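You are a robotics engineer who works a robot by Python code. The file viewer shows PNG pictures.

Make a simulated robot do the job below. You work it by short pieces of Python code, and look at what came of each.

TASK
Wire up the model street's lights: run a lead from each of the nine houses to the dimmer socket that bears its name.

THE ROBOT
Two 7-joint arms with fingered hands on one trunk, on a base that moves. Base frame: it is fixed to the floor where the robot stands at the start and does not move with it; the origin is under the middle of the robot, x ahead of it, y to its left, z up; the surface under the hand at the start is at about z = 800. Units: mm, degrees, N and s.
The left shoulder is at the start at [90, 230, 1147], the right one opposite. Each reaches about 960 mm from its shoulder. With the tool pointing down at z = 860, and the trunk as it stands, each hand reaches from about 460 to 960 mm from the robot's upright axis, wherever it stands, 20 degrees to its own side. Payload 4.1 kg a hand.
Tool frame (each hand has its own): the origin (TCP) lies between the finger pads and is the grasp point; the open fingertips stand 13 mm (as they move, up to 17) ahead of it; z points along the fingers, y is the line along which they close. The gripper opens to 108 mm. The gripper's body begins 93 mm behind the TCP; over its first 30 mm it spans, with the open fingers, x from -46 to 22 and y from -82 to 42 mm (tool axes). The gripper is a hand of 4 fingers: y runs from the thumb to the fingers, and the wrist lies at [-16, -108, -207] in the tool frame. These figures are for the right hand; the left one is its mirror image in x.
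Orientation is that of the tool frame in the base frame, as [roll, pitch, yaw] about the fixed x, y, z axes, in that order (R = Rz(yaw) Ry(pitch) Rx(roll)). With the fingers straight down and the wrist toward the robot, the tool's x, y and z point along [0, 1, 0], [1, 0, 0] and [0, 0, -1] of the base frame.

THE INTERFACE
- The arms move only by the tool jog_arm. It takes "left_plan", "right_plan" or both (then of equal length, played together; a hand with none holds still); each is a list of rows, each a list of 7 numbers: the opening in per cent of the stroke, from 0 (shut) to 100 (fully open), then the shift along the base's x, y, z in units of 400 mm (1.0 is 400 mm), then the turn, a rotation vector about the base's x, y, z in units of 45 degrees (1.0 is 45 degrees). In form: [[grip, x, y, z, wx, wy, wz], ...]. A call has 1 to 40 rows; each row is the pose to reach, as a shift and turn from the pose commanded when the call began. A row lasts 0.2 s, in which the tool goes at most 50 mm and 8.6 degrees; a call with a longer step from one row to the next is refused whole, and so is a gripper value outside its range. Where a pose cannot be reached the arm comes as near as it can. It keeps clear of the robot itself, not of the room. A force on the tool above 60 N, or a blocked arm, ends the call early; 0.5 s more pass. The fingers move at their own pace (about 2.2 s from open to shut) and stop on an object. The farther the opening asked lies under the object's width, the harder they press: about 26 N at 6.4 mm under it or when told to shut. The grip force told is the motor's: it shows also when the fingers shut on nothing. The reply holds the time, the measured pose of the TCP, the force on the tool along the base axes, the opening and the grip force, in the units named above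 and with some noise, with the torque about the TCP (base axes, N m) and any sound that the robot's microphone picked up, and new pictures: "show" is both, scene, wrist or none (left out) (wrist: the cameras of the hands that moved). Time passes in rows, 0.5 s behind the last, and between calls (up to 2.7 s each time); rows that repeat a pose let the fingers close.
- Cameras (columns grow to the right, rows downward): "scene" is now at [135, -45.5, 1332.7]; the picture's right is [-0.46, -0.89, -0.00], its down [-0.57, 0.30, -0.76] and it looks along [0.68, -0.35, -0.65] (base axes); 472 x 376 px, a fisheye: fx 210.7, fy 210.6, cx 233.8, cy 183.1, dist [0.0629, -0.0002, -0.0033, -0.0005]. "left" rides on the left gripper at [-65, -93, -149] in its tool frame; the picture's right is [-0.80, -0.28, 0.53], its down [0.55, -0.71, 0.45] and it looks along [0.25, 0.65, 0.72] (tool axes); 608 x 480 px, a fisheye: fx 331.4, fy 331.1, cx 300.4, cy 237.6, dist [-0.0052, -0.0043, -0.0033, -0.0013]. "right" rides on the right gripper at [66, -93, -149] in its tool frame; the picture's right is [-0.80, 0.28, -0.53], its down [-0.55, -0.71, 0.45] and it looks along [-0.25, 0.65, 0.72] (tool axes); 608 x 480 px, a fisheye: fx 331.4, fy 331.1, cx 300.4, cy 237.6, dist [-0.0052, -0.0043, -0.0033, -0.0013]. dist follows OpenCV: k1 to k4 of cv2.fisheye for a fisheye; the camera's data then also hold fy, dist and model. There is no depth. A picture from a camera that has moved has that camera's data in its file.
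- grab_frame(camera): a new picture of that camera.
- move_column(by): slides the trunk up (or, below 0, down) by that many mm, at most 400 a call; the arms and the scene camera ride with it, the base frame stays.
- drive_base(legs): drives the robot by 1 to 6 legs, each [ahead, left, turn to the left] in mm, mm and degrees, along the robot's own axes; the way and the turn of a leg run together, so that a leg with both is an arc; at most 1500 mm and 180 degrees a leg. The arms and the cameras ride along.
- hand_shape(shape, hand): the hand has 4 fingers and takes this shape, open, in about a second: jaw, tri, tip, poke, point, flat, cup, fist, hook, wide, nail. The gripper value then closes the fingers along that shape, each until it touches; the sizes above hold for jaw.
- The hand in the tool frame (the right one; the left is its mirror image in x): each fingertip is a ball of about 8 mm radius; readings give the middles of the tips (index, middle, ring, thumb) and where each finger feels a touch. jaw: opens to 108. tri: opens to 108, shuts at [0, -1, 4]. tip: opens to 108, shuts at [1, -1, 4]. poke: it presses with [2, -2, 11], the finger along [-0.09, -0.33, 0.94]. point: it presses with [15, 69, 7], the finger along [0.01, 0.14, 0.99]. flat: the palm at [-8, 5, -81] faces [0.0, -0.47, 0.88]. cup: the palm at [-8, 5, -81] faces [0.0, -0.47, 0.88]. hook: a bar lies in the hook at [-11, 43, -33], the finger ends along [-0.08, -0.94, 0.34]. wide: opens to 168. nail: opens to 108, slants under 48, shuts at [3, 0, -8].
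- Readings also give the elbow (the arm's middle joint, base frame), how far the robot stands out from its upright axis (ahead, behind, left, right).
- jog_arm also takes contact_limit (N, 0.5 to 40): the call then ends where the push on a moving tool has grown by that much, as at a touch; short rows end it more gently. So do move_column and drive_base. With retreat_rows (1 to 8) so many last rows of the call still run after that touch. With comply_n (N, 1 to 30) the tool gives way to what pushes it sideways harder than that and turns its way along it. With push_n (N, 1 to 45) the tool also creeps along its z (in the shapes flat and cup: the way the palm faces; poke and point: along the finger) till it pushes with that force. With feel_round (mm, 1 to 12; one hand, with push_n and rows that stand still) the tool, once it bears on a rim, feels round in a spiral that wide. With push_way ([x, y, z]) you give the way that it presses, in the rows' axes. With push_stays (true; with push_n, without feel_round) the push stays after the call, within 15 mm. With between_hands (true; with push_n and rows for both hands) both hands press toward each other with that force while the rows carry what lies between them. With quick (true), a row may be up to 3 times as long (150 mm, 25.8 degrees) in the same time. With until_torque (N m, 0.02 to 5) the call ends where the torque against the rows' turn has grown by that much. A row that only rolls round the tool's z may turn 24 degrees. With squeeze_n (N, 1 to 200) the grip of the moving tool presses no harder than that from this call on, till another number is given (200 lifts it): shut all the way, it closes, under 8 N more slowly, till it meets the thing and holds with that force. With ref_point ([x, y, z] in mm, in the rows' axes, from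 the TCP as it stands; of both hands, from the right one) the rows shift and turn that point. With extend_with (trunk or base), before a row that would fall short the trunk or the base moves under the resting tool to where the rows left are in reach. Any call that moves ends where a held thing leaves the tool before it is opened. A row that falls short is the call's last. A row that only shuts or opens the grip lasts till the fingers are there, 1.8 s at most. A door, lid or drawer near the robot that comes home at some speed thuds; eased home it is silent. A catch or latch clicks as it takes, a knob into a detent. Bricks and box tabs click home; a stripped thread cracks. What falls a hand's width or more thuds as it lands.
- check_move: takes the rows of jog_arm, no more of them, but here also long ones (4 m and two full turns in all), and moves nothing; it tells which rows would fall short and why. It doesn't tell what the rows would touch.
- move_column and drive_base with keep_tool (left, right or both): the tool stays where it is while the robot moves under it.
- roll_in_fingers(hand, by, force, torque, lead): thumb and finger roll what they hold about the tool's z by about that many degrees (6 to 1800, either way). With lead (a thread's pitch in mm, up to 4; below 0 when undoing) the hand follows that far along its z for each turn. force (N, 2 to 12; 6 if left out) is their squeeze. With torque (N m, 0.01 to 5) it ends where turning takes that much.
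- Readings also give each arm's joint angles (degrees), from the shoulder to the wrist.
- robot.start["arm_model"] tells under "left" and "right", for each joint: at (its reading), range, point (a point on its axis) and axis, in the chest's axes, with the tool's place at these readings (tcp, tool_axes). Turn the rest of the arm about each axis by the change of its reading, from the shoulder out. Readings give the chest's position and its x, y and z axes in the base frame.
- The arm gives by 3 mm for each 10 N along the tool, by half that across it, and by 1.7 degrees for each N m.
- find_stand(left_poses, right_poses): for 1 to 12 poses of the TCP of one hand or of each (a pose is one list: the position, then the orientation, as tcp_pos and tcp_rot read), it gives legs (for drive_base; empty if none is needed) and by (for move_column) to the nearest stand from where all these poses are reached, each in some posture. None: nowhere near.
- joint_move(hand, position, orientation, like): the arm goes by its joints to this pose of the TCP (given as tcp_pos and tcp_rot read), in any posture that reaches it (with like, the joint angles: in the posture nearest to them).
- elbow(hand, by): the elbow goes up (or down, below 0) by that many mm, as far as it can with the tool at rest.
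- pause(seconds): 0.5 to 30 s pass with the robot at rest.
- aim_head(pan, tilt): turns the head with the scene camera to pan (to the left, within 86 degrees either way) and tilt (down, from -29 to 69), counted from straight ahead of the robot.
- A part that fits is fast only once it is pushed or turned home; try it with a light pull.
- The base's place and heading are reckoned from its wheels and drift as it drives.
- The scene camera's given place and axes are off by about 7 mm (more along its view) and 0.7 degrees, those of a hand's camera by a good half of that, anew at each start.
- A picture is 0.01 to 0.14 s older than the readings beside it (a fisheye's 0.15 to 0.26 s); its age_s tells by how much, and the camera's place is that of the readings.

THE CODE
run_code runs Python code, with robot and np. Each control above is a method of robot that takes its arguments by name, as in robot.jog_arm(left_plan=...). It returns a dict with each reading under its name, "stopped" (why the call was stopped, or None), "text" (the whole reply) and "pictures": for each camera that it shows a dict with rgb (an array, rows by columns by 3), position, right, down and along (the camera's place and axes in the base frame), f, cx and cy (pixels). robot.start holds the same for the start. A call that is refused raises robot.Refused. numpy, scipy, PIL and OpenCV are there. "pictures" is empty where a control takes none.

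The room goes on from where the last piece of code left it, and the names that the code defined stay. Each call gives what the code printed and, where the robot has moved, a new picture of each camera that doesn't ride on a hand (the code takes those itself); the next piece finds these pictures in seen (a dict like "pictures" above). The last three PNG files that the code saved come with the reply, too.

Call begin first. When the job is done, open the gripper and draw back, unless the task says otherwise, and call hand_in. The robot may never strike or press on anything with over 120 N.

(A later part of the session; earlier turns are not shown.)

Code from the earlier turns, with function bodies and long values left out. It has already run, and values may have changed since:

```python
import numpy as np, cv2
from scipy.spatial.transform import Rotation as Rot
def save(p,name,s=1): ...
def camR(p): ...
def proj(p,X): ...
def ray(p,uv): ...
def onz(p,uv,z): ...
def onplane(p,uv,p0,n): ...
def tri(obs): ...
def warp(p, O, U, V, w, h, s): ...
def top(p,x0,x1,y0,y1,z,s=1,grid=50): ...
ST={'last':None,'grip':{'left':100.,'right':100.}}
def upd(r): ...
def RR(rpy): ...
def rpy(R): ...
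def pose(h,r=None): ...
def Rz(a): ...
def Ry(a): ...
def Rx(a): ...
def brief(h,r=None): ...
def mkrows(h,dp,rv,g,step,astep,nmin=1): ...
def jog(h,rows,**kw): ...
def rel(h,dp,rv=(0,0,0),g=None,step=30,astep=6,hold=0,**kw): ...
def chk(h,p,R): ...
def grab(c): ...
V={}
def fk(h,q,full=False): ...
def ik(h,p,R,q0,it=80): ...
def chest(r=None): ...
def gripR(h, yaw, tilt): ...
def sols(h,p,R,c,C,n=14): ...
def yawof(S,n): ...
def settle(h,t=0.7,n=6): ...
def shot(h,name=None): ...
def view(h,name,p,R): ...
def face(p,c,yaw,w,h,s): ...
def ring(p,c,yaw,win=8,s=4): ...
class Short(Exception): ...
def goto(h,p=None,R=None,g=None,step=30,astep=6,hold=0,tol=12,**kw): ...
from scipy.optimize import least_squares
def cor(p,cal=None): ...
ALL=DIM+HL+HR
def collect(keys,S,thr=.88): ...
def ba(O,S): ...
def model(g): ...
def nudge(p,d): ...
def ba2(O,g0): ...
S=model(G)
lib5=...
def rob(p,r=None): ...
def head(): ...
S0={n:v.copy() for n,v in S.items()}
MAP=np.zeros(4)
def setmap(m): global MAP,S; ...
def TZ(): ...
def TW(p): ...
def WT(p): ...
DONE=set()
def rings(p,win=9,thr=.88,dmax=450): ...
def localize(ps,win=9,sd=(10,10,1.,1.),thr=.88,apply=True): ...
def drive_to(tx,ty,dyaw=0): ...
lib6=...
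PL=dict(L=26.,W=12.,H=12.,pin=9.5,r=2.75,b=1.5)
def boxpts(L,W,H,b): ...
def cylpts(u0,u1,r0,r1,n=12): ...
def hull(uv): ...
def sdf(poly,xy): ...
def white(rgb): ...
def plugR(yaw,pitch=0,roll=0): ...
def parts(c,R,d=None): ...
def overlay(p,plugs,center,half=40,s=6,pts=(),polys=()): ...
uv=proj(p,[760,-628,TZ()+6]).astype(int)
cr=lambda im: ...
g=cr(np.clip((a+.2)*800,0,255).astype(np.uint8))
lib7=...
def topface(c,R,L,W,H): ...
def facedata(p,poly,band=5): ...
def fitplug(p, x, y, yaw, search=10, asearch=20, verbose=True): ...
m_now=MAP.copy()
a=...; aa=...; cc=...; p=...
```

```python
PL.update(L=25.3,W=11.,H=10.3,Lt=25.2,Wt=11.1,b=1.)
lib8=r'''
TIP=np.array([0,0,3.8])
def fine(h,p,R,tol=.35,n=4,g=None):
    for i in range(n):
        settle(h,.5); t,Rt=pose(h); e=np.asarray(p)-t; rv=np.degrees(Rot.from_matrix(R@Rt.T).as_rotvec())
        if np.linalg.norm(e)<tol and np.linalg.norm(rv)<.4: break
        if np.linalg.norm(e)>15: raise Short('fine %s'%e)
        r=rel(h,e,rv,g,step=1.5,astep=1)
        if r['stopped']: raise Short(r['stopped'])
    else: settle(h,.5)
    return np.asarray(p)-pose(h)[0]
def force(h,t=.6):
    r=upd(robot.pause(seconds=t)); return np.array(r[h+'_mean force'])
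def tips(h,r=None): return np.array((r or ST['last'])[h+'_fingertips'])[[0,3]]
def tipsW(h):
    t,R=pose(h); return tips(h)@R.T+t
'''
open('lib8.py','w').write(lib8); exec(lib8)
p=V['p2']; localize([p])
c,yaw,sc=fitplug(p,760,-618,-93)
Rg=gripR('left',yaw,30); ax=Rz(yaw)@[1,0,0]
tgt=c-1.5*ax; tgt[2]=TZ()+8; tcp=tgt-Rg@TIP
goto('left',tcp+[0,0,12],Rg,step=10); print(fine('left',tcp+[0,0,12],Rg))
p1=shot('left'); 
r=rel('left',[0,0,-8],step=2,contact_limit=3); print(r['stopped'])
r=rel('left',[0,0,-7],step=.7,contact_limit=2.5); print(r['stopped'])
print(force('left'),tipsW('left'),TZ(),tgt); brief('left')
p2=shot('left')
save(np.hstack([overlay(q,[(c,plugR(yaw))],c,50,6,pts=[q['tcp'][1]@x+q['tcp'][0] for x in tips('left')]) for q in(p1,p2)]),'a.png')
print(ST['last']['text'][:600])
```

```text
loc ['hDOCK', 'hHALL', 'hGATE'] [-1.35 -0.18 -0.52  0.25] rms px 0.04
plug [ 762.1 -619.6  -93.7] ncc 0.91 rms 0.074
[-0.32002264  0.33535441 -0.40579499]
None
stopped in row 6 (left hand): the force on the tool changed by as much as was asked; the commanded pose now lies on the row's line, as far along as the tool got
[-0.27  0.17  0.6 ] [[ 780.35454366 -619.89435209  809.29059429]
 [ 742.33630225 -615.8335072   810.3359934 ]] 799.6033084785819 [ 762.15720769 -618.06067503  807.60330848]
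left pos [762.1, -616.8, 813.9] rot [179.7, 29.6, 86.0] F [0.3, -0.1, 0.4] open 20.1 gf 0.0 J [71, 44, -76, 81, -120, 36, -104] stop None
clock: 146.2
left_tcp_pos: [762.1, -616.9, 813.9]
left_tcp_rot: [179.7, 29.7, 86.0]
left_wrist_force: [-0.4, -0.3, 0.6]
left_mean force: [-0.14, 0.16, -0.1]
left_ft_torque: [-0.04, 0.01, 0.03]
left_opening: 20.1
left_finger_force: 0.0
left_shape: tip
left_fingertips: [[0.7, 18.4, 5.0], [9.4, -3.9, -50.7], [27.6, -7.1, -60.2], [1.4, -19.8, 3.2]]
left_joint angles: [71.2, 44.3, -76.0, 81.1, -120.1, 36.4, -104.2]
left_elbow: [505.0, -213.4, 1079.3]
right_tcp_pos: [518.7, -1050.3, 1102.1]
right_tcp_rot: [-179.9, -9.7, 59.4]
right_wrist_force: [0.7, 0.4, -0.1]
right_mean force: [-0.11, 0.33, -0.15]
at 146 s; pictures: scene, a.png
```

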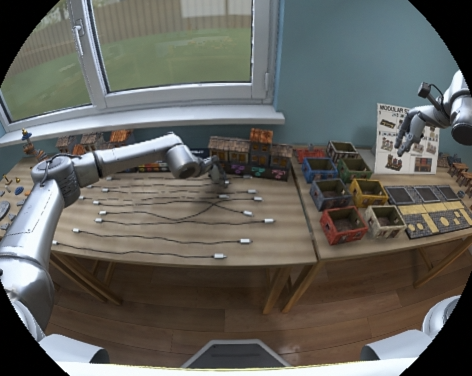

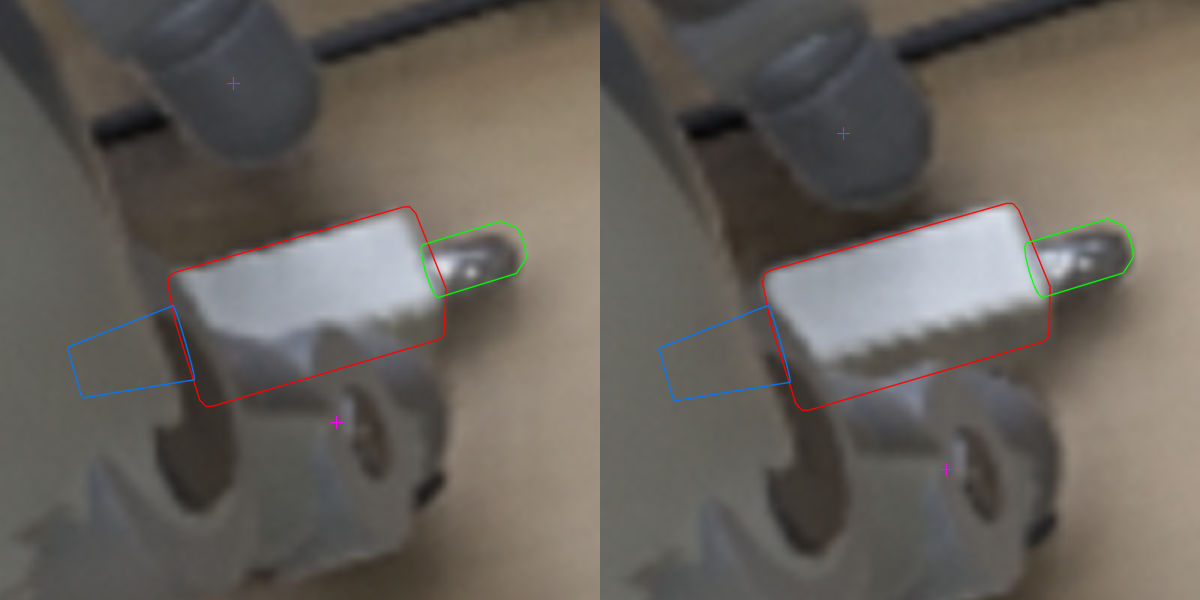

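```python
f0=force('left',1)
for i in range(6):
    rel('left',[0,0,-.7],step=.7); f=force('left',.8)
    print(pose('left')[0],(f-f0).round(2),tipsW('left')[:,2].round(1),ST['last']['left_ft_torque'],[ (k,v) for k,v in ST['last'].items() if 'touch' in k or 'feel' in k])
    if (f-f0)[2]>2: break
```

```text
[ 761.6 -617.7  813.7] [ 0.07 -0.52  1.71] [809.1 810.2] [-0.02, 0.04, 0.04] [('left_touch', [None, None, None, [6.5, -20.6, 12.0]])]
[ 761.8 -617.8  813.9] [0.83 0.97 3.43] [809.3 810.4] [0.0, 0.05, 0.0] [('left_touch', [None, None, None, [7.2, -21.2, 12.4]])]
at 150 s; pictures: scene
```

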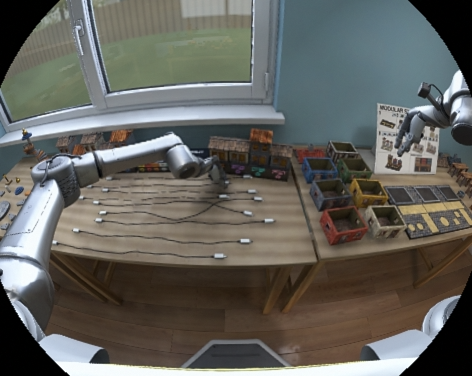

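```python
rel('left',[0,0,.8],step=.8)
r=jog('left',[[0,0,0,0,0,0,0]]*3,squeeze_n=15)
f=force('left'); brief('left'); print(f,ST['last']['left_touch'],tips('left'))
p1=shot('left')
r=rel('left',[0,0,25],step=4); f=force('left'); brief('left'); print(f,ST['last']['left_touch'],tips('left'))
p2=shot('left')
t1,R1=p1['tcp'];t2,R2=p2['tcp']
c2=R2@R1.T@(c-t1)+t2
save(np.hstack([overlay(p1,[(c,plugR(yaw))],c,50,6),overlay(p2,[(c2,R2@R1.T@plugR(yaw))],c2,50,6)]),'a.png')
```

```text
left pos [761.9, -617.3, 812.8] rot [179.7, 29.6, 86.0] F [-0.6, 0.8, 0.7] open 7.9 gf 6.9 J [71, 44, -76, 81, -120, 36, -104] stop None
[0.02 0.47 0.61] [[-0.7, 3.5, 3.1], None, None, [0.0, -8.3, 3.6]] [[ -1.    8.9   6. ]
 [ -0.2 -15.1   3.1]]
left pos [761.8, -617.8, 839.1] rot [179.7, 29.7, 86.0] F [-0.3, 0.3, 0.0] open 8.0 gf 6.6 J [73, 45, -75, 82, -118, 38, -104] stop None
[ 0.22  0.28 -0.33] [[-1.2, 3.7, 3.9], None, None, [0.1, -7.7, 2.8]] [[ -1.    8.9   6. ]
 [  0.2 -14.3   3.1]]
at 156 s; pictures: scene, a.png
```

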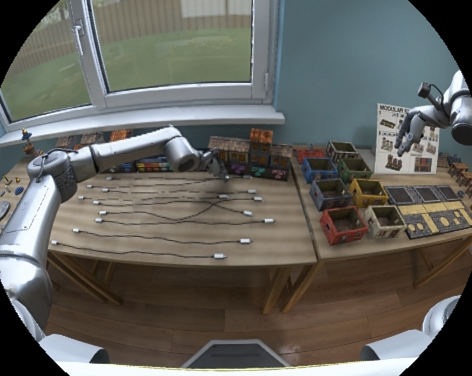

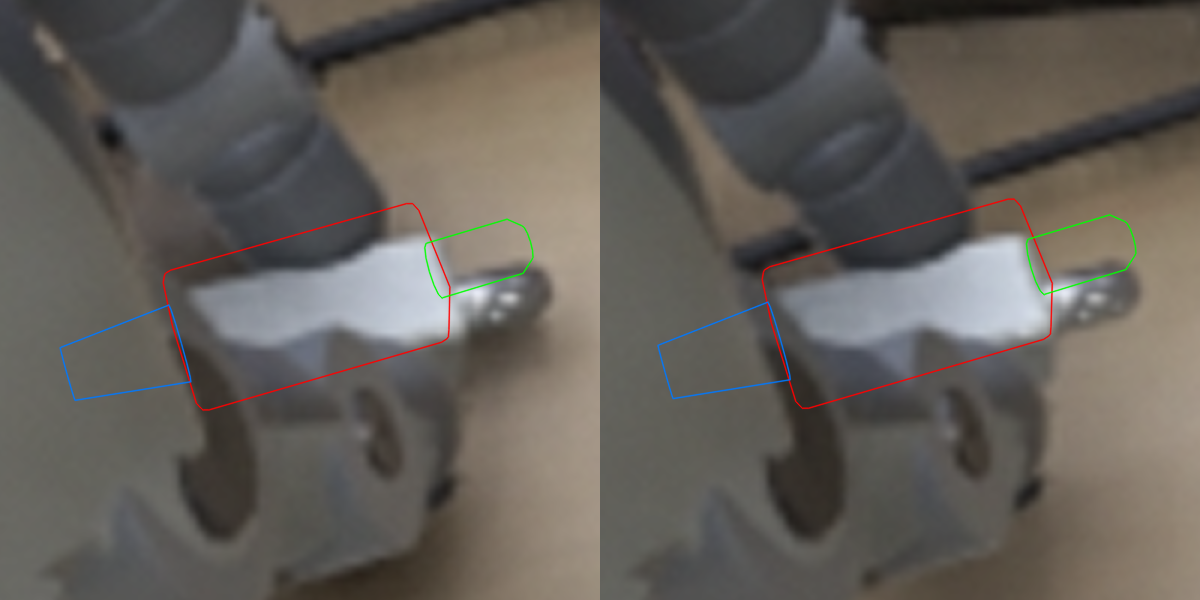

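```python
goto('left',[761.9,-617.3,816],step=4); settle('left')
r=jog('left',[[0,0,0,0,0,0,0]]*4,squeeze_n=26); f=force('left'); brief('left'); print(ST['last']['left_touch'],tips('left'))
print([l for l in r['text'].split('\n') if not l.startswith(('left_','right_','chest','head','robot','stands','trunk'))])
fine('left',[761.9,-617.3,813.6],pose('left')[1])
r=jog('left',[[20,0,0,0,0,0,0]]*2); rel('left',[0,0,45],step=8)
r=upd(robot.hand_shape(shape='nail',hand='left')); print(r['left_opening'],tips('left'))
r=jog('left',[[20,0,0,0,0,0,0]]*2); print(r['left_opening'],tips('left'))
goto('left',[755,-585,845],gripR('left',-93,20))
p=shot('left'); c,yaw,sc=fitplug(p,760,-618,-93)
t,R=p['tcp']; pp=cor(p)
im=warp(pp,t+R@[-6,-70,-70],R[:,1],R[:,2],140,100,6).copy()
for y in range(-60,61,10): cv2.line(im,((y+70)*6,0),((y+70)*6,900),(0,200,200),1); cv2.putText(im,str(y),((y+70)*6,12),0,.5,(255,0,0),1)
for z in range(-60,21,10): cv2.line(im,(0,(z+70)*6),(850,(z+70)*6),(0,200,200),1); cv2.putText(im,str(z),(0,(z+70)*6),0,.5,(255,0,0),1)
save(np.hstack([im,overlay(p,[(c,plugR(yaw))],t,75,4)]),'a.png')
```

```text
left pos [762.7, -616.7, 816.4] rot [179.7, 29.7, 86.0] F [0.0, 0.5, -0.3] open 5.1 gf 11.9 J [71, 44, -76, 81, -120, 36, -104] stop None
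[[-2.1, 2.7, 3.8], None, None, [-1.7, -9.5, 3.4]] [[ -1.5   8.5   4.4]
 [  0.2 -14.3   3.1]]
['clock: 159.4', "left joints allow a turn about the tool's z of: [10.0, -130.0]"]
104.7 [[  0.2  54.4   4.9]
 [  6.8 -60.2   2.3]]
20.5 [[ -1.7  17.4  -7.2]
 [ -0.9 -19.6  -8.6]]
plug [ 762.  -618.3  -98.3] ncc 0.89 rms 0.093
at 177 s; pictures: scene, a.png
```

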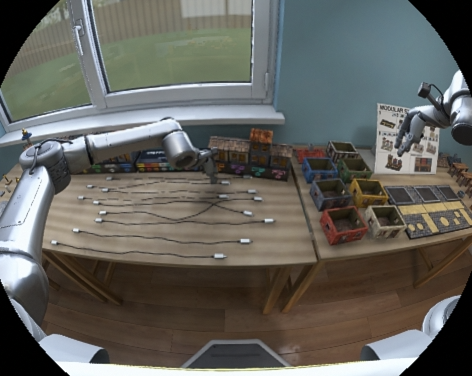

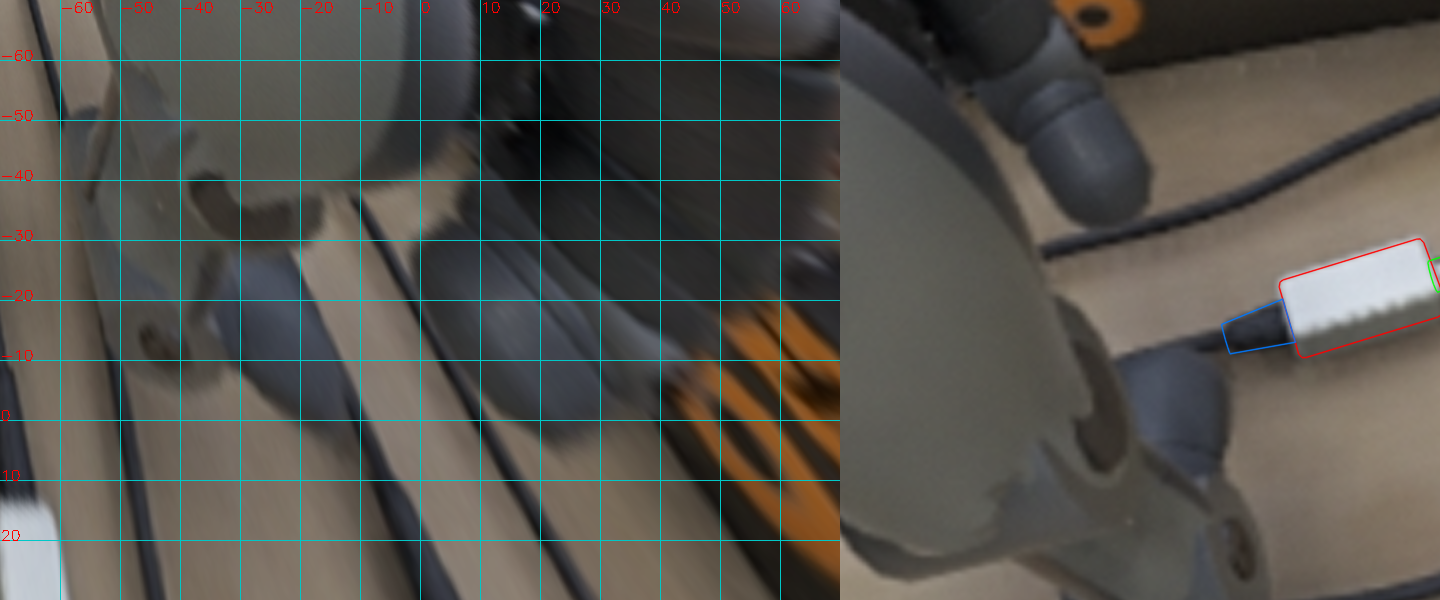

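```python
Rg=gripR('left',yaw,20); ax=Rz(yaw)@[1,0,0]
tgt=c-1.5*ax; tgt[2]=TZ()+9; tcp=tgt-Rg@np.array([-1,-1,-8.])
goto('left',tcp+[0,0,14],Rg,step=10); print(fine('left',tcp+[0,0,14],Rg))
r=rel('left',[0,0,-9],step=2,contact_limit=3); print(r['stopped'])
r=rel('left',[0,0,-8],step=.7,contact_limit=3); print(r['stopped'])
rel('left',[0,0,-.7],step=.7)
print(force('left'),tipsW('left'),TZ(),ST['last']['left_touch']); brief('left')
p1=shot('left')
r=jog('left',[[0,0,0,0,0,0,0]]*3,squeeze_n=15,push_n=2,push_way=[0,0,-1])
f=force('left'); brief('left'); print(f,ST['last']['left_touch'],tips('left'))
p2=shot('left')
r=rel('left',[0,0,8],step=2); f=force('left'); brief('left'); print(f,ST['last']['left_touch'],tips('left'))
p3=shot('left')
t1,R1=p2['tcp'];t2,R2=p3['tcp']
c2=R2@R1.T@(c-t1)+t2
save(np.hstack([overlay(p1,[(c,plugR(yaw))],c,40,6),overlay(p2,[(c,plugR(yaw))],c,40,6),overlay(p3,[(c2,R2@R1.T@plugR(yaw))],c2,40,6)]),'a.png')
```

```text
[ 0.25703689  0.06839038 -0.15625263]
None
stopped in row 11 (left hand): the force on the tool changed by as much as was asked; the commanded pose now lies on the row's line, as far along as the tool got
[ 0.06 -0.37  0.54] [[ 780.69101577 -621.12782103  807.86005051]
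 [ 745.57167382 -613.77592546  808.62910995]] 799.6033084785819 [None, None, None, [4.9, -14.3, -0.6]]
left pos [763.3, -619.6, 800.6] rot [-179.7, 20.1, 82.2] F [-0.2, 0.0, 0.7] open 20.7 gf 0.1 J [75, 41, -79, 78, -118, 42, -112] stop None
left pos [763.3, -619.6, 800.3] rot [-179.7, 20.1, 82.2] F [0.6, 0.1, 2.7] open 8.4 gf 14.8 J [74, 41, -79, 78, -118, 41, -112] stop None
[-0.68 -0.2   2.29] [[-2.1, 6.6, -7.0], None, None, [-0.3, -4.7, -8.1]] [[ -3.1  11.   -8. ]
 [ -2.1 -11.   -9.1]]
left pos [763.0, -620.1, 806.7] rot [-179.7, 20.1, 82.2] F [-0.3, 0.2, -0.7] open 8.6 gf 6.8 J [75, 41, -79, 78, -118, 42, -112] stop None
[-0.06 -0.43  0.15] [[-1.9, 6.0, -7.8], None, None, [-2.3, -5.8, -9.6]] [[ -2.4  12.3  -7.4]
 [ -1.9 -12.1  -9.3]]
at 197 s; pictures: scene, a.png
```

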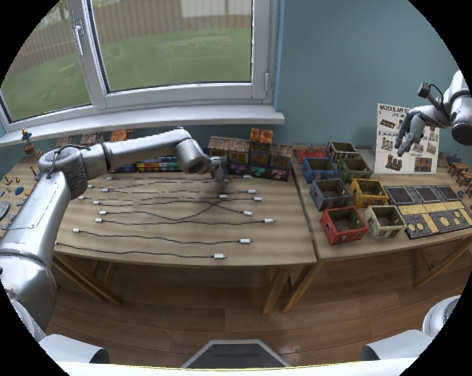

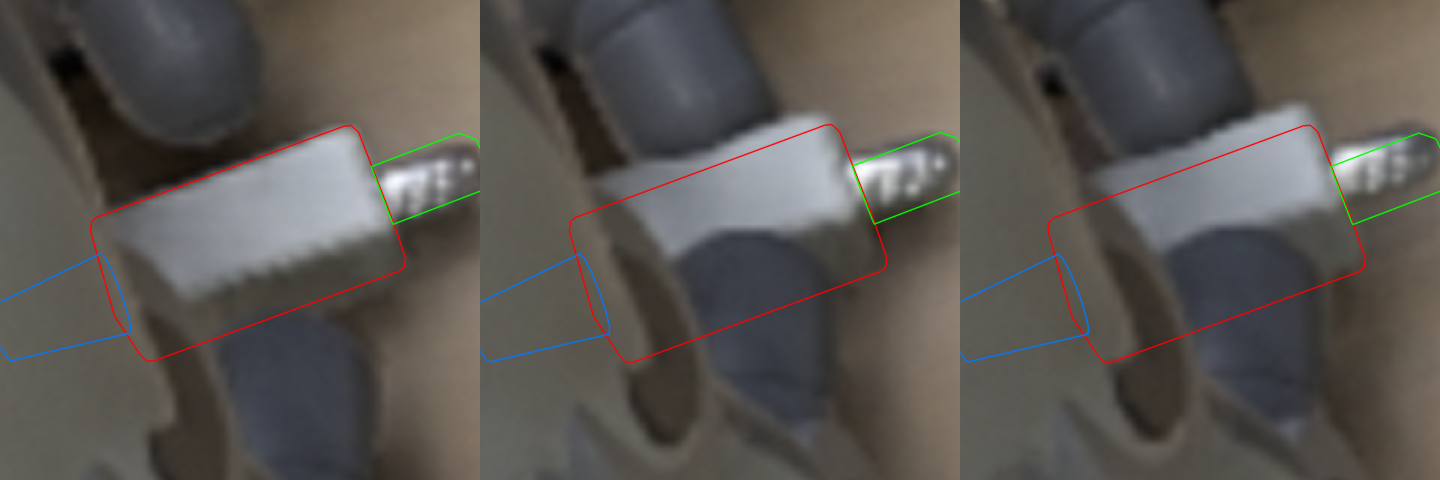

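```python
ims=[]
for sq in [26,60]:
    r=jog('left',[[0,0,0,0,0,0,0]]*4,squeeze_n=sq); f=force('left'); brief('left'); print(ST['last']['left_touch'],tips('left').tolist())
    p4=shot('left'); t2,R2=p4['tcp']; c2=R2@R1.T@(c-t1)+t2
    ims.append(overlay(p4,[(c2,R2@R1.T@plugR(yaw))],c2+5*ax,36,9))
save(np.hstack(ims),'a.png')
print(R1.T@(c-t1))
```

```text
left pos [763.0, -620.1, 806.7] rot [-179.7, 20.1, 82.2] F [-0.6, -0.4, -0.3] open 8.9 gf 11.9 J [75, 41, -79, 78, -118, 42, -112] stop None
[[-3.2, 7.9, -7.8], None, None, [-0.6, -4.9, -8.2]] [[-2.8, 11.3, -8.0], [-1.8, -11.5, -9.1]]
left pos [763.0, -620.0, 806.7] rot [-179.7, 20.1, 82.2] F [0.1, -0.6, 0.2] open 8.8 gf 11.5 J [75, 41, -79, 78, -118, 42, -112] stop None
[[-3.1, 6.8, -7.8], None, None, [-0.5, -5.8, -7.9]] [[-2.8, 11.3, -8.0], [-1.8, -11.5, -9.1]]
[-0.60660752 -1.46552829 -4.61902016]
at 202 s; pictures: scene, a.png
```

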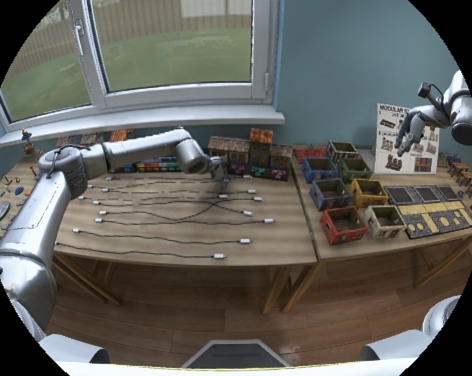

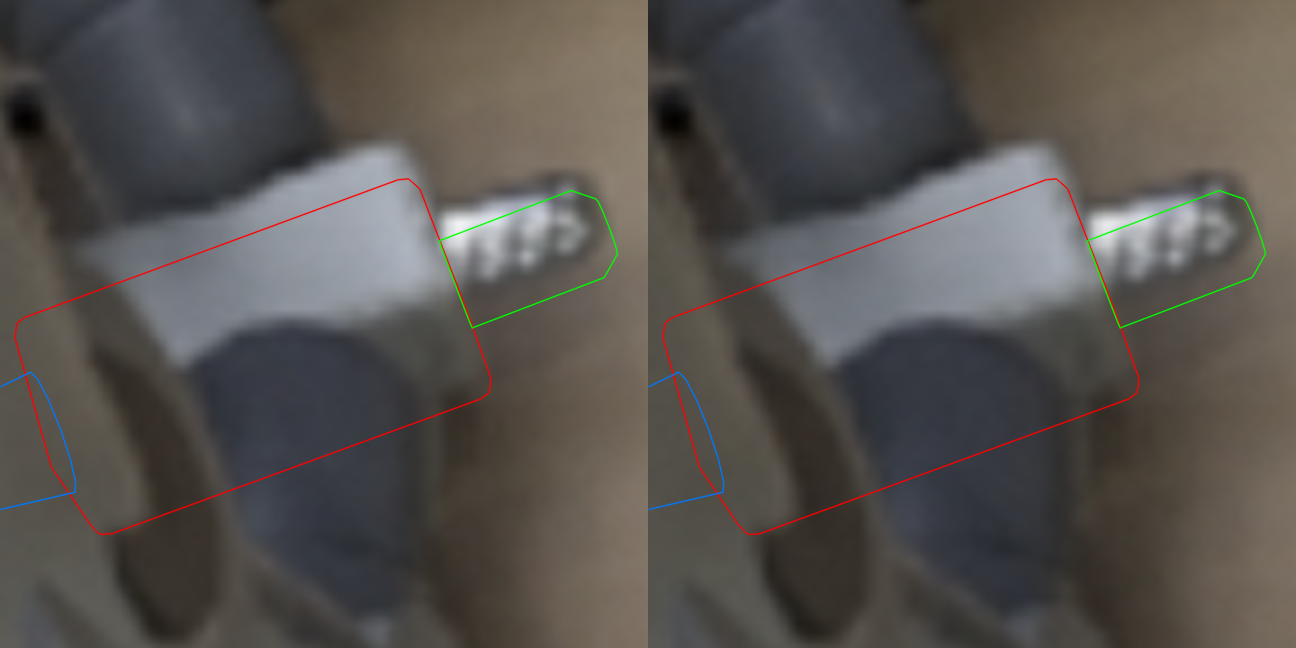

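```python
GR={'left':dict(c=np.array([-0.6,0.3,-4.6]),R=R1.T@plugR(yaw),tilt=20)}
def plug_now(h):
    t,R=pose(h); return R@GR[h]['c']+t,R@GR[h]['R']
def tool_for(h,c,Rp):
    R=Rp@GR[h]['R'].T; return np.asarray(c)-R@GR[h]['c'],R
def carry(h,wps,step=14,astep=4):
    ty=yawof(S,'HALL')
    for x,y,z,a in wps:
        t,R=tool_for(h,TW([x,y,z]),plugR(ty+a)); goto(h,t,R,step=step,astep=astep); 
        r=ST['last']; print((x,y,z,a),'F',r[h+'_wrist_force'],'open',r[h+'_opening'],'J',np.round(r[h+'_joint angles']).astype(int).tolist())
def sceneview(x0=-480,x1=60,y0=-480,y1=600,s=1.2):
    p=grab('scene'); ty=yawof(S,'HALL')
    return warp(p,TW([x1,y1,3]),Rz(ty)@[0,-1,0],Rz(ty)@[-1,0,0],y1-y0,x1-x0,s)
r=upd(robot.aim_head(pan=15,tilt=42))
carry('left',[(-85,-230,55,-90),(-190,-110,70,-60)])
a=sceneview()
carry('left',[(-240,90,70,-25),(-70,132,40,0)])
b=sceneview()
save(np.vstack([a,b]),'a.png')
p=shot('left'); save(p,'b.png',1.5)
```

```text
(-85, -230, 55, -90) F [0.1, 0.6, 0.5] open 8.8 J [78, 43, -78, 83, -118, 48, -106]
(-190, -110, 70, -60) F [-0.5, -0.5, -0.6] open 8.9 J [76, 58, -76, 115, -134, 77, -62]
(-240, 90, 70, -25) F [-0.1, 0.7, -0.4] open 8.8 J [70, 78, -75, 123, -132, 87, -43]
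(-70, 132, 40, 0) F [-0.7, -0.2, -0.2] open 8.1 J [72, 57, -74, 77, -131, 90, -45]
at 216 s; pictures: scene, a.png, b.png
```

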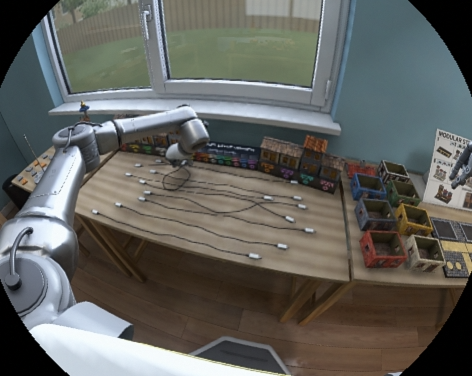

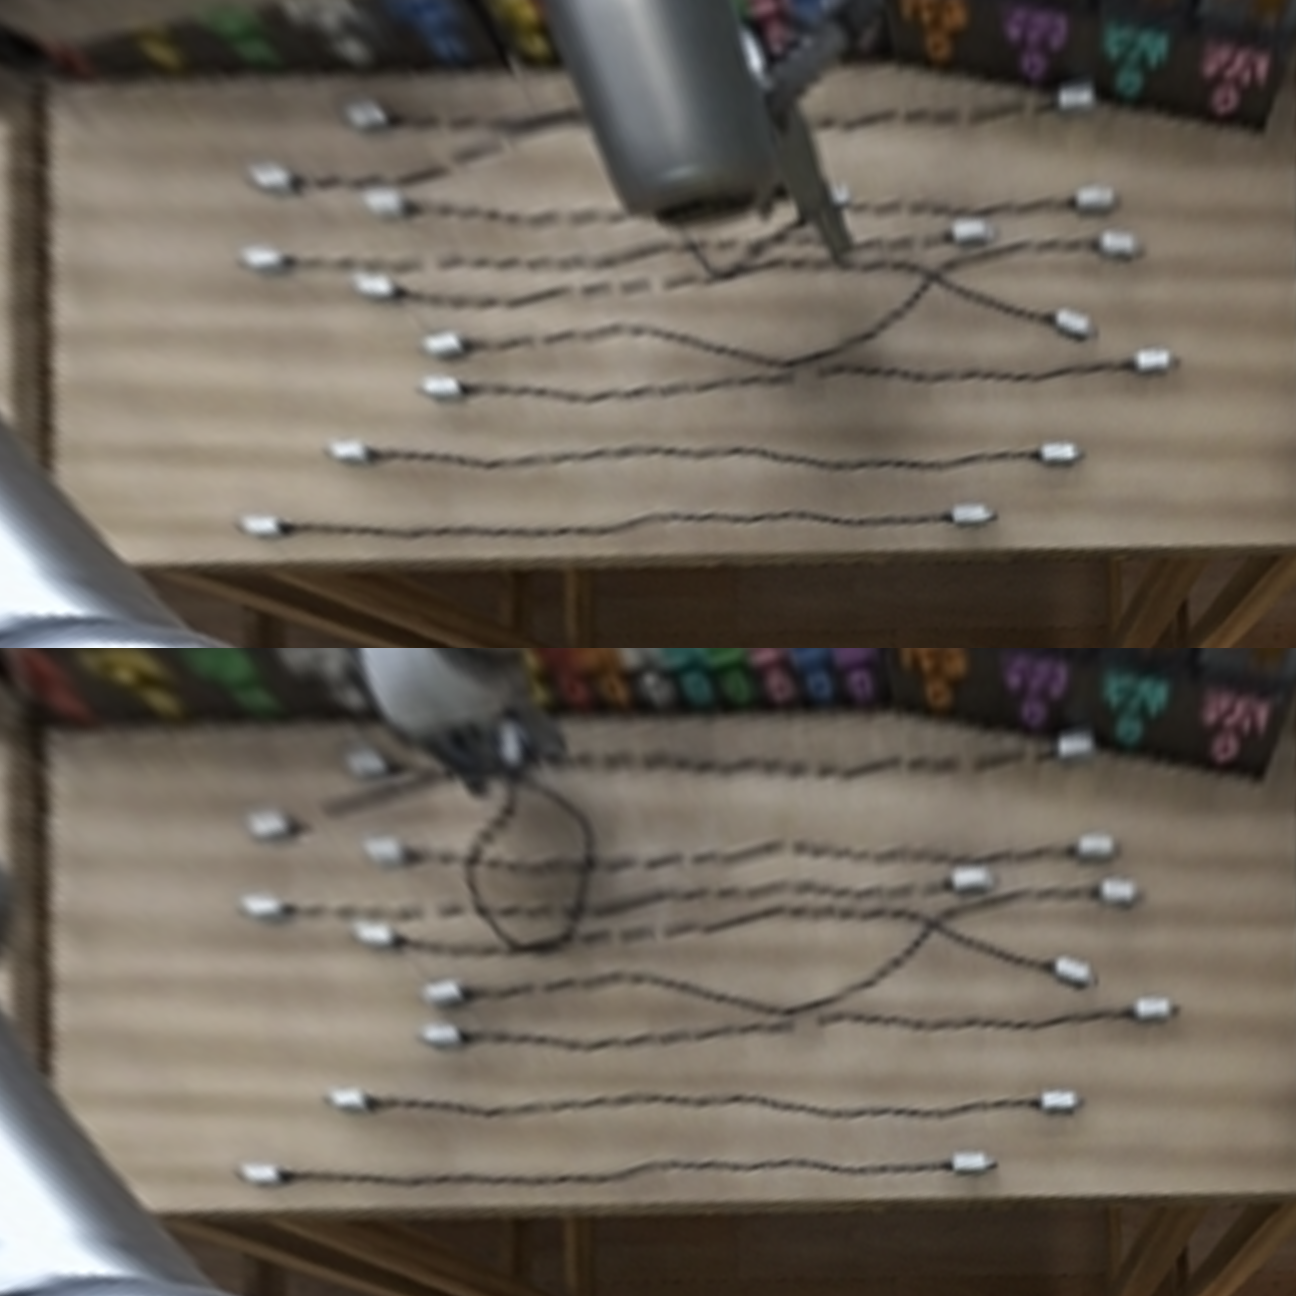

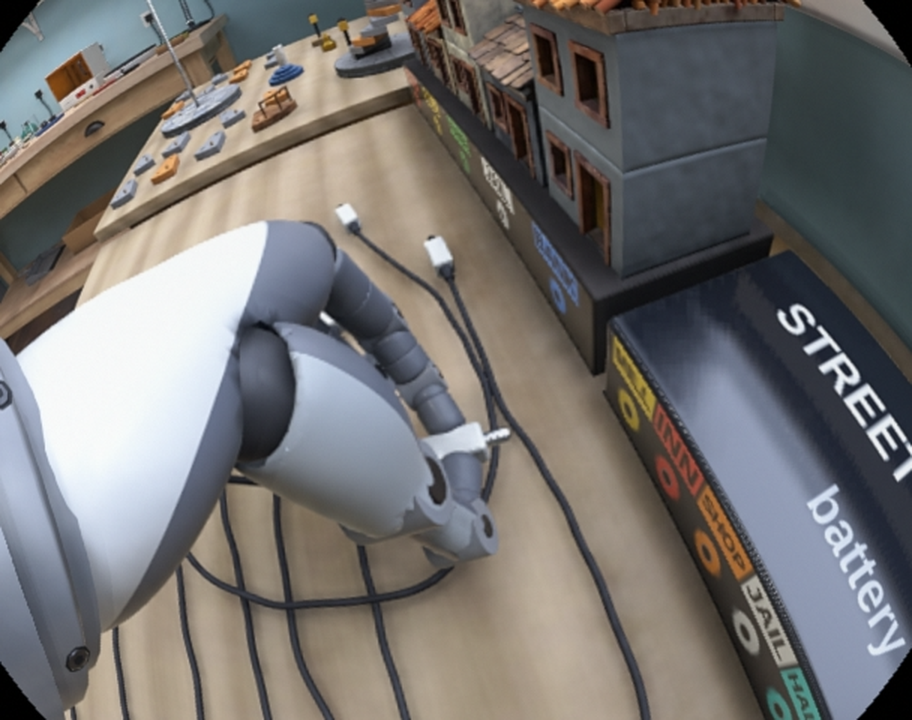

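```python
lib9=r'''
def sig(d,s=.5): return 1/(1+np.exp(np.clip(d/s,-30,30)))
def inhand(p,h,c0=None,Rp0=None,sd=(3,.4,.8,1.5,3),show=False):
    p=cor(p); t,R=p['tcp']; g=GR[h]
    # camera in the tool frame (fixed mount)
    q=dict(p); q['position']=CAMT[h][0]; q['right'],q['down'],q['along']=CAMT[h][1]
    c0=g['c'] if c0 is None else c0; Rp0=g['R'] if Rp0 is None else Rp0
    L,W,H=PL['L'],PL['W'],PL['H']
    def P(v): return c0+Rp0@v[:3],Rp0@plugR(v[3],v[4])
    a,br=white(p['rgb']); B=p['rgb'][...,2].astype(float)
    v=np.zeros(5)
    for it in range(3):
        c,Rp=P(v)
        ctr=proj(q,c+Rp@[12,0,0]).round().astype(int)
        xx,yy=np.meshgrid(np.arange(ctr[0]-32,ctr[0]+33),np.arange(ctr[1]-32,ctr[1]+33)); xy=np.c_[xx.ravel(),yy.ravel()].astype(float)
        A=a[yy,xx].ravel(); Bv=B[yy,xx].ravel()
        band=[6,4,3][it]
        uu=(onplane(q,xy,c,Rp[:,2])-c)@Rp[:,0]; ut=(onplane(q,xy,c+Rp[:,2]*H/2,Rp[:,2])-c)@Rp[:,0]
        dp=sdf(hull(proj(q,parts(c,Rp)[1])),xy); dt=sdf(proj(q,topface(c,Rp,PL['Lt'],PL['Wt'],H)),xy)
        kp=(dp<band+1)&(uu>L/2+2.5); kt=(dt<band)&(ut>7.5)&((dp>2)|(dt<-.5))
        bg=np.median(A[kp&(dp>2)]); fg=np.percentile(A[kp&(dp<-1)],60); mp=np.clip((A[kp]-bg)/max(fg-bg,.04),0,1)
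        fg=np.percentile(Bv[kt&(dt<-1)],70); bg=np.percentile(Bv[kt&(dt>1)],60); mt=np.clip((Bv[kt]-bg)/max(fg-bg,20),0,1)
        def f(v):
            c,Rp=P(v)
            r1=sig(sdf(hull(proj(q,parts(c,Rp)[1])),xy[kp]),.7)-mp
            r2=sig(sdf(proj(q,topface(c,Rp,PL['Lt'],PL['Wt'],H)),xy[kt]),.6)-mt
            return np.r_[r1*1.5,r2*1.5,v/np.array(sd)]
        s=least_squares(f,v,x_scale=[1,1,1,3,3],loss='soft_l1',f_scale=1.); v=s.x
    c,Rp=P(v); print('inhand d',v.round(2),'tip shift',(Rp0.T@(c+Rp[:,0]*22-c0-Rp0[:,0]*22)).round(2),'rms %.2f'%(s.fun[:-5].std()/1.5))
    return c,Rp,overlay(q,[(c,Rp)],c+Rp[:,0]*7,30,7)
'''
open('lib9.py','w').write(lib9); exec(lib9)
CAMT={}
for h in ['left','right']:
    a=[];b=[]
    for k,q in V.items():
        if q['hand']==h and 'J' in q:
            qq=cor(q);t,R=q['tcp']; a.append(R.T@(qq['position']-t)); b.append(camR(qq)@R)
    M=np.mean(b,0);u,s_,vt=np.linalg.svd(M); CAMT[h]=(np.mean(a,0),u@vt); print(h,CAMT[h][0].round(2),np.std(a,0).round(2),len(a))
ims=[inhand(q,'left')[2] for q in (p4,p)]
localize([p],apply=False,thr=.8)
carry('left',[(-45,132,20,0)]); p5=shot('left'); ims.append(inhand(p5,'left')[2]); localize([p5],apply=False,thr=.8)
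print(MAP)
save(np.hstack(ims),'a.png')
save(overlay(p5,[plug_now('left')],S['MILL'],80,6,polys=[S[n]+np.array([plugR(yawof(S,n))@[0,9.5*np.cos(t),9.5*np.sin(t)] for t in np.linspace(0,6.28,24)]) for n in ['MILL','INN','SHOP']]),'b.png')
```

```text
left [ -61.57  -90.77 -144.83] [0.71 0.44 0.87] 7
right [  63.36  -93.33 -149.89] [0.61 0.66 0.61] 7
inhand d [-1.01 -0.06 -0.39 -0.25 -1.2 ] tip shift [-1.02 -0.16 -0.84] rms 0.13
inhand d [-0.4  -0.23 -0.62 -0.11 -1.52] tip shift [-0.41 -0.27 -1.2 ] rms 0.27
loc ['MILL', 'INN', 'SHOP', 'JAIL', 'hBANK'] [-0.89  1.44  0.76  0.2 ] rms px 0.02
(-45, 132, 20, 0) F [1.2, -0.9, -0.6] open 8.2 J [72, 52, -74, 70, -132, 87, -47]
inhand d [-0.45 -0.21 -0.62 -0.66 -2.37] tip shift [-0.47 -0.46 -1.53] rms 0.10
loc ['MILL', 'SHOP', 'JAIL'] [-1.19 -1.29  0.97  0.19] rms px 0.03
[-1.35329918 -0.17998466 -0.51663469  0.25054619]
at 219 s; pictures: scene, a.png, b.png
```

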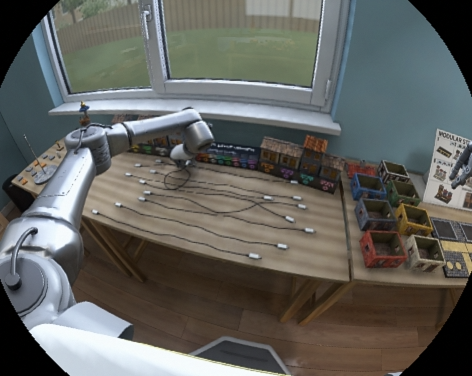

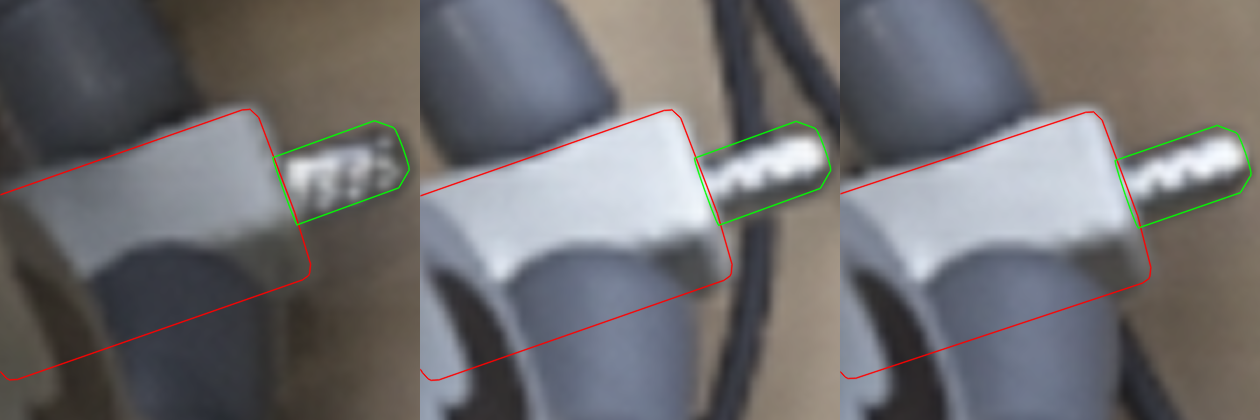

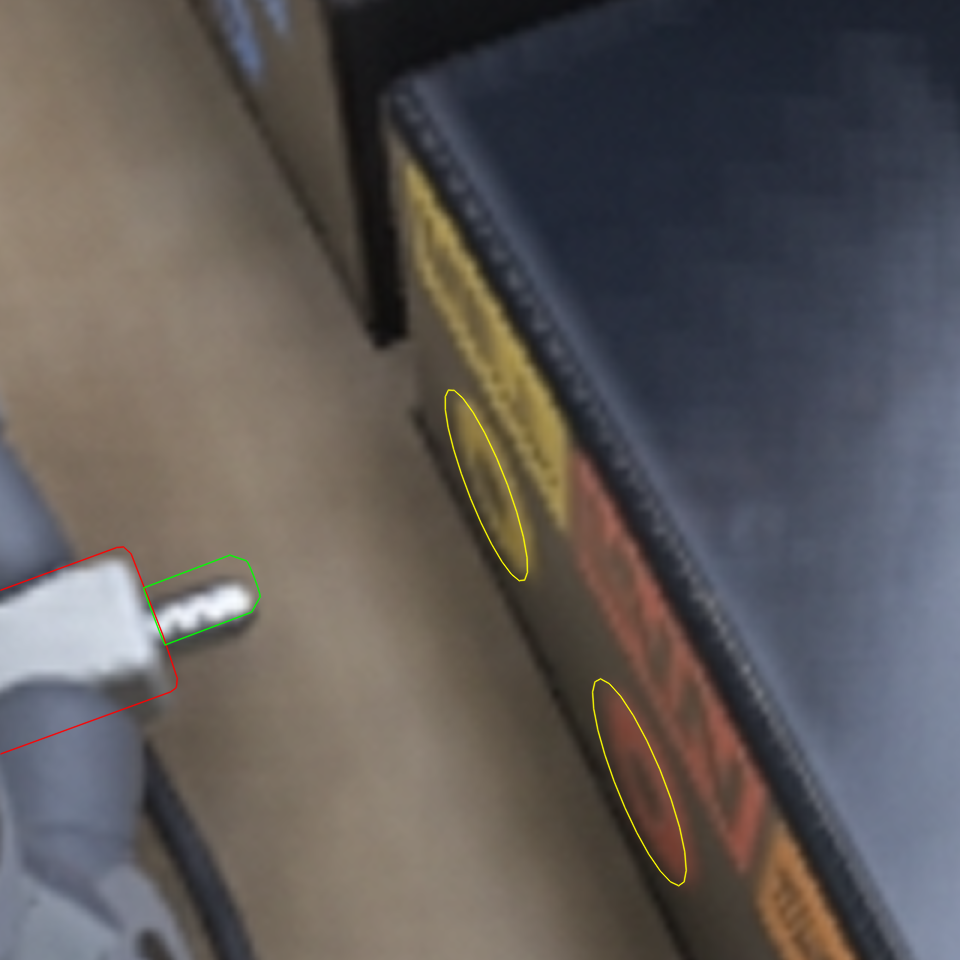

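```python
def tcpC(p):
    q=cor(p); h=p['hand']; R=camR(q).T@CAMT[h][1]; return q['position']-R@CAMT[h][0],R
for q in (p4,p,p5):
    print((tcpC(q)[0]-q['tcp'][0]).round(2),np.degrees(Rot.from_matrix(tcpC(q)[1]@q['tcp'][1].T).as_rotvec()).round(2),q['tcp'][0],q['position'],q['age_s'])
for i in range(3):
    q=shot('left'); print((tcpC(q)[0]-q['tcp'][0]).round(2),q['tcp'][0],q['position'],ST['last']['chest position']); localize([q],apply=False,thr=.75)
```

```text
[ 1.14 -0.87 -0.32] [ 0.11  0.03 -0.01] [ 763.  -620.   806.7] [ 670.6 -618.6  969.2] 0.181
[-0.23  0.22  0.35] [ 0.16 -0.09 -0.  ] [ 805.5 -265.   833.9] [ 807.4 -358.1  997.2] 0.197
[-0.59 -1.02  0.82] [-0.01 -0.11 -0.  ] [ 829.8 -271.1  815.2] [ 831.7 -366.6  978.3] 0.184
[-0.7  -1.11  0.83] [ 829.9 -271.   815.2] [ 831.7 -366.6  978.3] [42.9, -580.1, 1124.9]
loc ['MILL', 'INN', 'SHOP', 'JAIL'] [-1.24 -1.3   1.09  0.17] rms px 0.06
[-0.59 -1.11  0.83] [ 829.8 -271.   815.2] [ 831.7 -366.6  978.3] [42.9, -580.1, 1124.9]
loc ['MILL', 'INN', 'SHOP', 'JAIL'] [-1.21 -1.29  1.08  0.17] rms px 0.06
[-0.59 -1.12  0.82] [ 829.8 -271.   815.2] [ 831.7 -366.6  978.3] [42.9, -580.1, 1124.9]
loc ['MILL', 'INN', 'SHOP', 'JAIL'] [-1.22 -1.29  1.12  0.18] rms px 0.07
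at 221 s; pictures: scene
```

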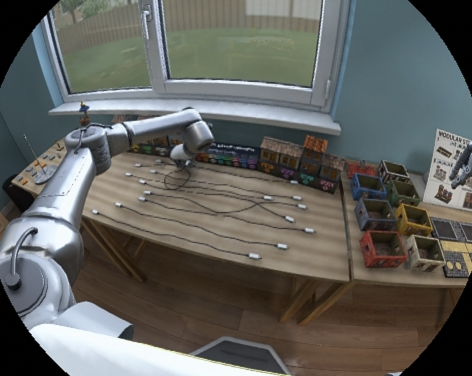

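```python
def fromtcp(p):
    q=dict(p); t,R=p['tcp']; h=p['hand']; q['position']=t+R@CAMT[h][0]; q['right'],q['down'],q['along']=CAMT[h][1]@R.T; q['cor']=True; return q
m_now=MAP.copy(); setmap(np.zeros(4))
import io,contextlib
for k in ['l2','l3','l4','l5','l6','l7','R1','R2','R3','R4','R5','R6','R7']:
    with contextlib.redirect_stdout(io.StringIO()):
        a=localize([V[k]],apply=False,sd=(10,10,10,.02)); b=localize([fromtcp(V[k])],apply=False,sd=(10,10,10,.02))
    print(k,a[:3].round(2),b[:3].round(2))
setmap(m_now)
for q in (V['s1'],V['p2'],p4,p,p5):
    with contextlib.redirect_stdout(io.StringIO()):
        a=localize([q],apply=False,sd=(10,10,10,.02),thr=.8); b=localize([fromtcp(q)],apply=False,sd=(10,10,10,.02),thr=.8)
    print(a[:3].round(2),b[:3].round(2))
```

```text
l2 [1.46 0.57 0.08] [ 0.22  1.01 -0.28]
l3 [ 0.64  0.44 -0.76] [-0.12 -0.08 -0.56]
l4 [0.09 0.01 0.17] [-0.93  0.29 -0.44]
l5 [-0.78  0.29  0.29] [0.66 0.17 0.48]
l6 [-0.54 -0.12  0.38] [ 0.57  0.71 -0.37]
l7 [-0.19 -0.31  1.24] [-0.43 -1.04  0.09]
R1 [-1.27  0.96 -0.81] [-0.5   0.17 -0.39]
R2 [ 0.89 -0.17  0.31] [0.79 0.6  0.38]
R3 [ 0.61 -1.44  0.49] [ 1.45  0.56 -0.15]
R4 [-0.26  1.78 -0.11] [-0.6   0.45  0.03]
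R5 [-1.04 -0.04 -0.06] [-1.02 -0.23  0.38]
R6 [ 1.05 -0.71 -0.21] [ 0.43 -0.9   0.15]
R7 [1.16 0.11 0.54] [-0.45  0.57  0.31]
[-1.95  1.3   0.37] [-1.57  0.62  0.4 ]
[-1.26 -0.3  -0.66] [-0.77  0.73  0.78]
[-1.09 -0.03 -0.54] [-2.27  0.89  0.06]
[-0.83  1.42  0.8 ] [-0.55  1.17  0.27]
[-1.14 -1.31  1.04] [-0.54 -0.29  0.13]
at 221 s; pictures: none, as the robot has not moved
```

```python
lib10=r'''
import io,contextlib
def tcpC(p):
    q=cor(p); h=p['hand']; R=camR(q).T@CAMT[h][1]; return q['position']-R@CAMT[h][0],R
def fromtcp(p):
    q=dict(p); t,R=p['tcp']; h=p['hand']; q['position']=t+R@CAMT[h][0]; q['right'],q['down'],q['along']=CAMT[h][1]@R.T; q['cor']=True; return q
def tipL(): return PL['L']/2+PL['pin']
def relsock(h,n):
    # pin tip in the socket's frame (x along the socket axis, y left, z up), and the plug's yaw, pitch to it
    c,Rp=plug_now(h); Rs=Rz(yawof(S,n)); d=Rs.T@(c+Rp[:,0]*tipL()-S[n]); u=Rs.T@Rp[:,0]
    return d,np.degrees(np.arctan2(u[1],u[0])),np.degrees(np.arcsin(u[2]))
def sockpose(h,n,d):
    Rs=Rz(yawof(S,n)); return tool_for(h,S[n]+Rs@np.asarray(d,float)-Rs[:,0]*tipL(),Rs)
def ringpolys(ns): return [S[n]+np.array([plugR(yawof(S,n))@[0,9.5*np.cos(t),9.5*np.sin(t)] for t in np.linspace(0,6.28,24)]) for n in ns]
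def push(h,n,dist,lim,step=.5):
    ax=Rz(yawof(S,n))[:,0]; r=rel(h,ax*dist,step=step,contact_limit=lim); f=force(h,.6); d,a,b=relsock(h,n)
    print('push',dist,'stop' if r['stopped'] else 'ran','tip',d.round(2),'F',(Rz(yawof(S,n)).T@f).round(1),'open',ST['last'][h+'_opening'],extra(r))
    return r,d
def extra(r): return [l for l in r['text'].split('\n') if not l.startswith(('left_','right_','chest','head','robot','stands','trunk','clock','left joints','right joints','stopped'))]
'''
open('lib10.py','w').write(lib10); exec(lib10)
q=fromtcp(shot('left')); localize([q],thr=.75,sd=(3,3,3,.1))
c_,R_,im=inhand(q,'left'); GR['left']['c'],GR['left']['R']=c_,R_
print(relsock('left','MILL'))
t,R=sockpose('left','MILL',[-12,0,0]); goto('left',t,R,step=3,astep=1); print(fine('left',t,R,tol=.25))
t,R=sockpose('left','MILL',[-4,0,0]); goto('left',t,R,step=1.5,astep=1); print(fine('left',t,R,tol=.25))
q1=fromtcp(shot('left')); print(relsock('left','MILL'))
r,d=push('left','MILL',14,3)
q2=fromtcp(shot('left'))
save(np.hstack([overlay(q,[],S['MILL'],45,7,polys=ringpolys(['MILL','INN'])) for q in (q1,)]+[overlay(q2,[plug_now('left')],S['MILL'],45,7,polys=ringpolys(['MILL','INN']))]),'a.png')
```

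```text
loc ['MILL', 'INN', 'SHOP', 'JAIL'] [-0.59 -0.21  0.2   0.21] rms px 0.07
inhand d [-0.36 -0.26 -0.86 -0.37 -2.18] tip shift [-0.38 -0.4  -1.7 ] rms 0.12
(array([-24.59202114,  -1.79231568,  -0.40436933]), np.float64(-0.15903883454745144), np.float64(-2.4825958864601994))
[ 0.13678697 -0.26113767 -0.69239897]
[ 0.99688506 -0.45915917 -0.69239897]
(array([-5.02692503,  0.29039584,  0.5304475 ]), np.float64(-0.26157706045563833), np.float64(-0.1707170839794464))
push 14 stop tip [1.79 0.51 0.23] F [-1.   1.4 -0.3] open 7.6 []
at 244 s; pictures: scene, a.png
```

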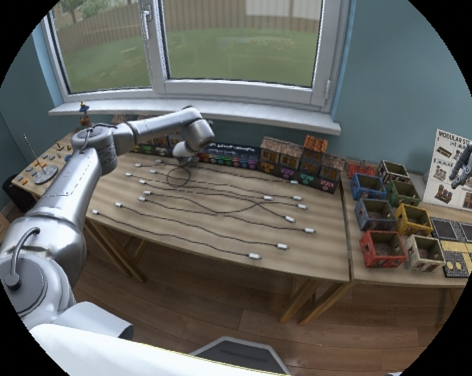

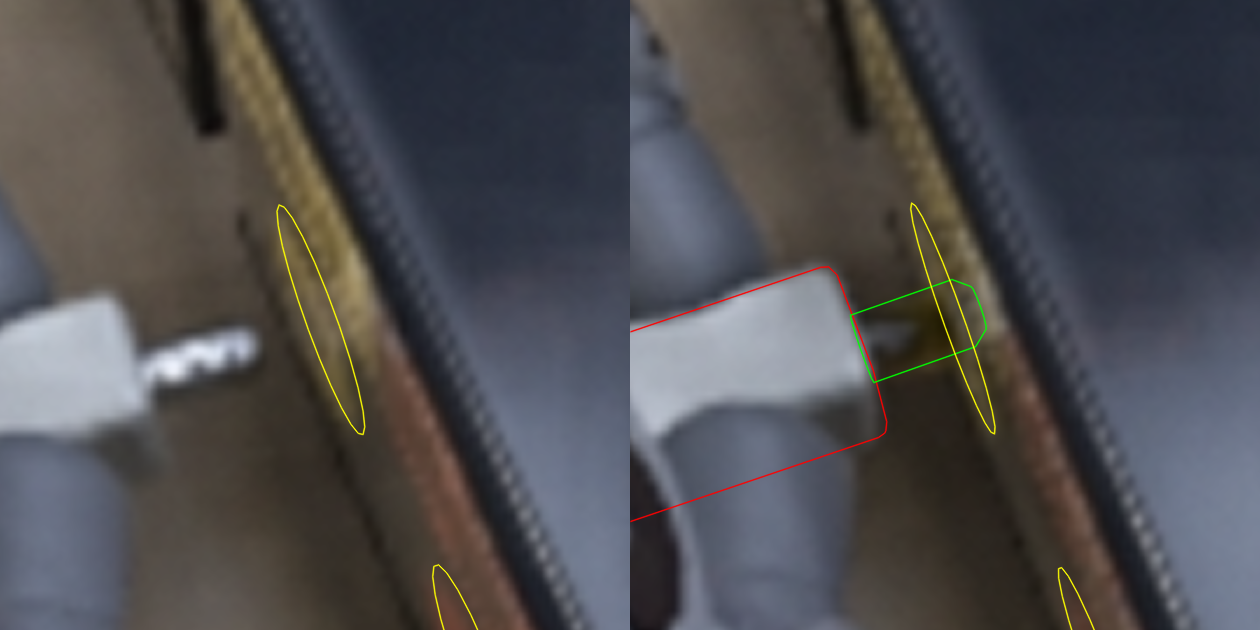

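```python
Rs=Rz(yawof(S,'MILL'))
f=Rs.T@force('left',1.0); print(f.round(2))
for i in range(10):
    lat=np.clip(f[1:]*.35,-.7,.7)*(np.abs(f[1:])>.4)
    r=rel('left',Rs@np.r_[1.0,lat],step=.6); f=Rs.T@force('left',.8); d,a,b=relsock('left','MILL')
    print(i,lat.round(2),'tip',d.round(2),'F',f.round(1),ST['last']['left_opening'],extra(r),extra(ST['last']))
    if f[0]<-7: break
q2=fromtcp(shot('left'))
save(overlay(q2,[plug_now('left')],S['MILL'],45,7,polys=ringpolys(['MILL','INN'])),'a.png')
```

```text
[-0.63  0.23 -0.1 ]
0 [ 0. -0.] tip [ 2.86 -0.19  0.47] F [-2.4  1.1 -0.1] 7.8 [] []
1 [ 0.39 -0.  ] tip [3.34 1.97 0.07] F [-2.3  0.8 -0. ] 8.3 [] []
2 [ 0.26 -0.  ] tip [3.33 2.14 0.07] F [-4.3  1.7 -0.1] 8.3 [] []
3 [ 0.6 -0. ] tip [4.12 1.32 0.77] F [-5.8  1.1  0.1] 8.4 [] []
4 [0.38 0.  ] tip [4.62 1.37 0.97] F [-7.1  0.7 -0.4] 8.3 [] []
at 255 s; pictures: scene, a.png
```

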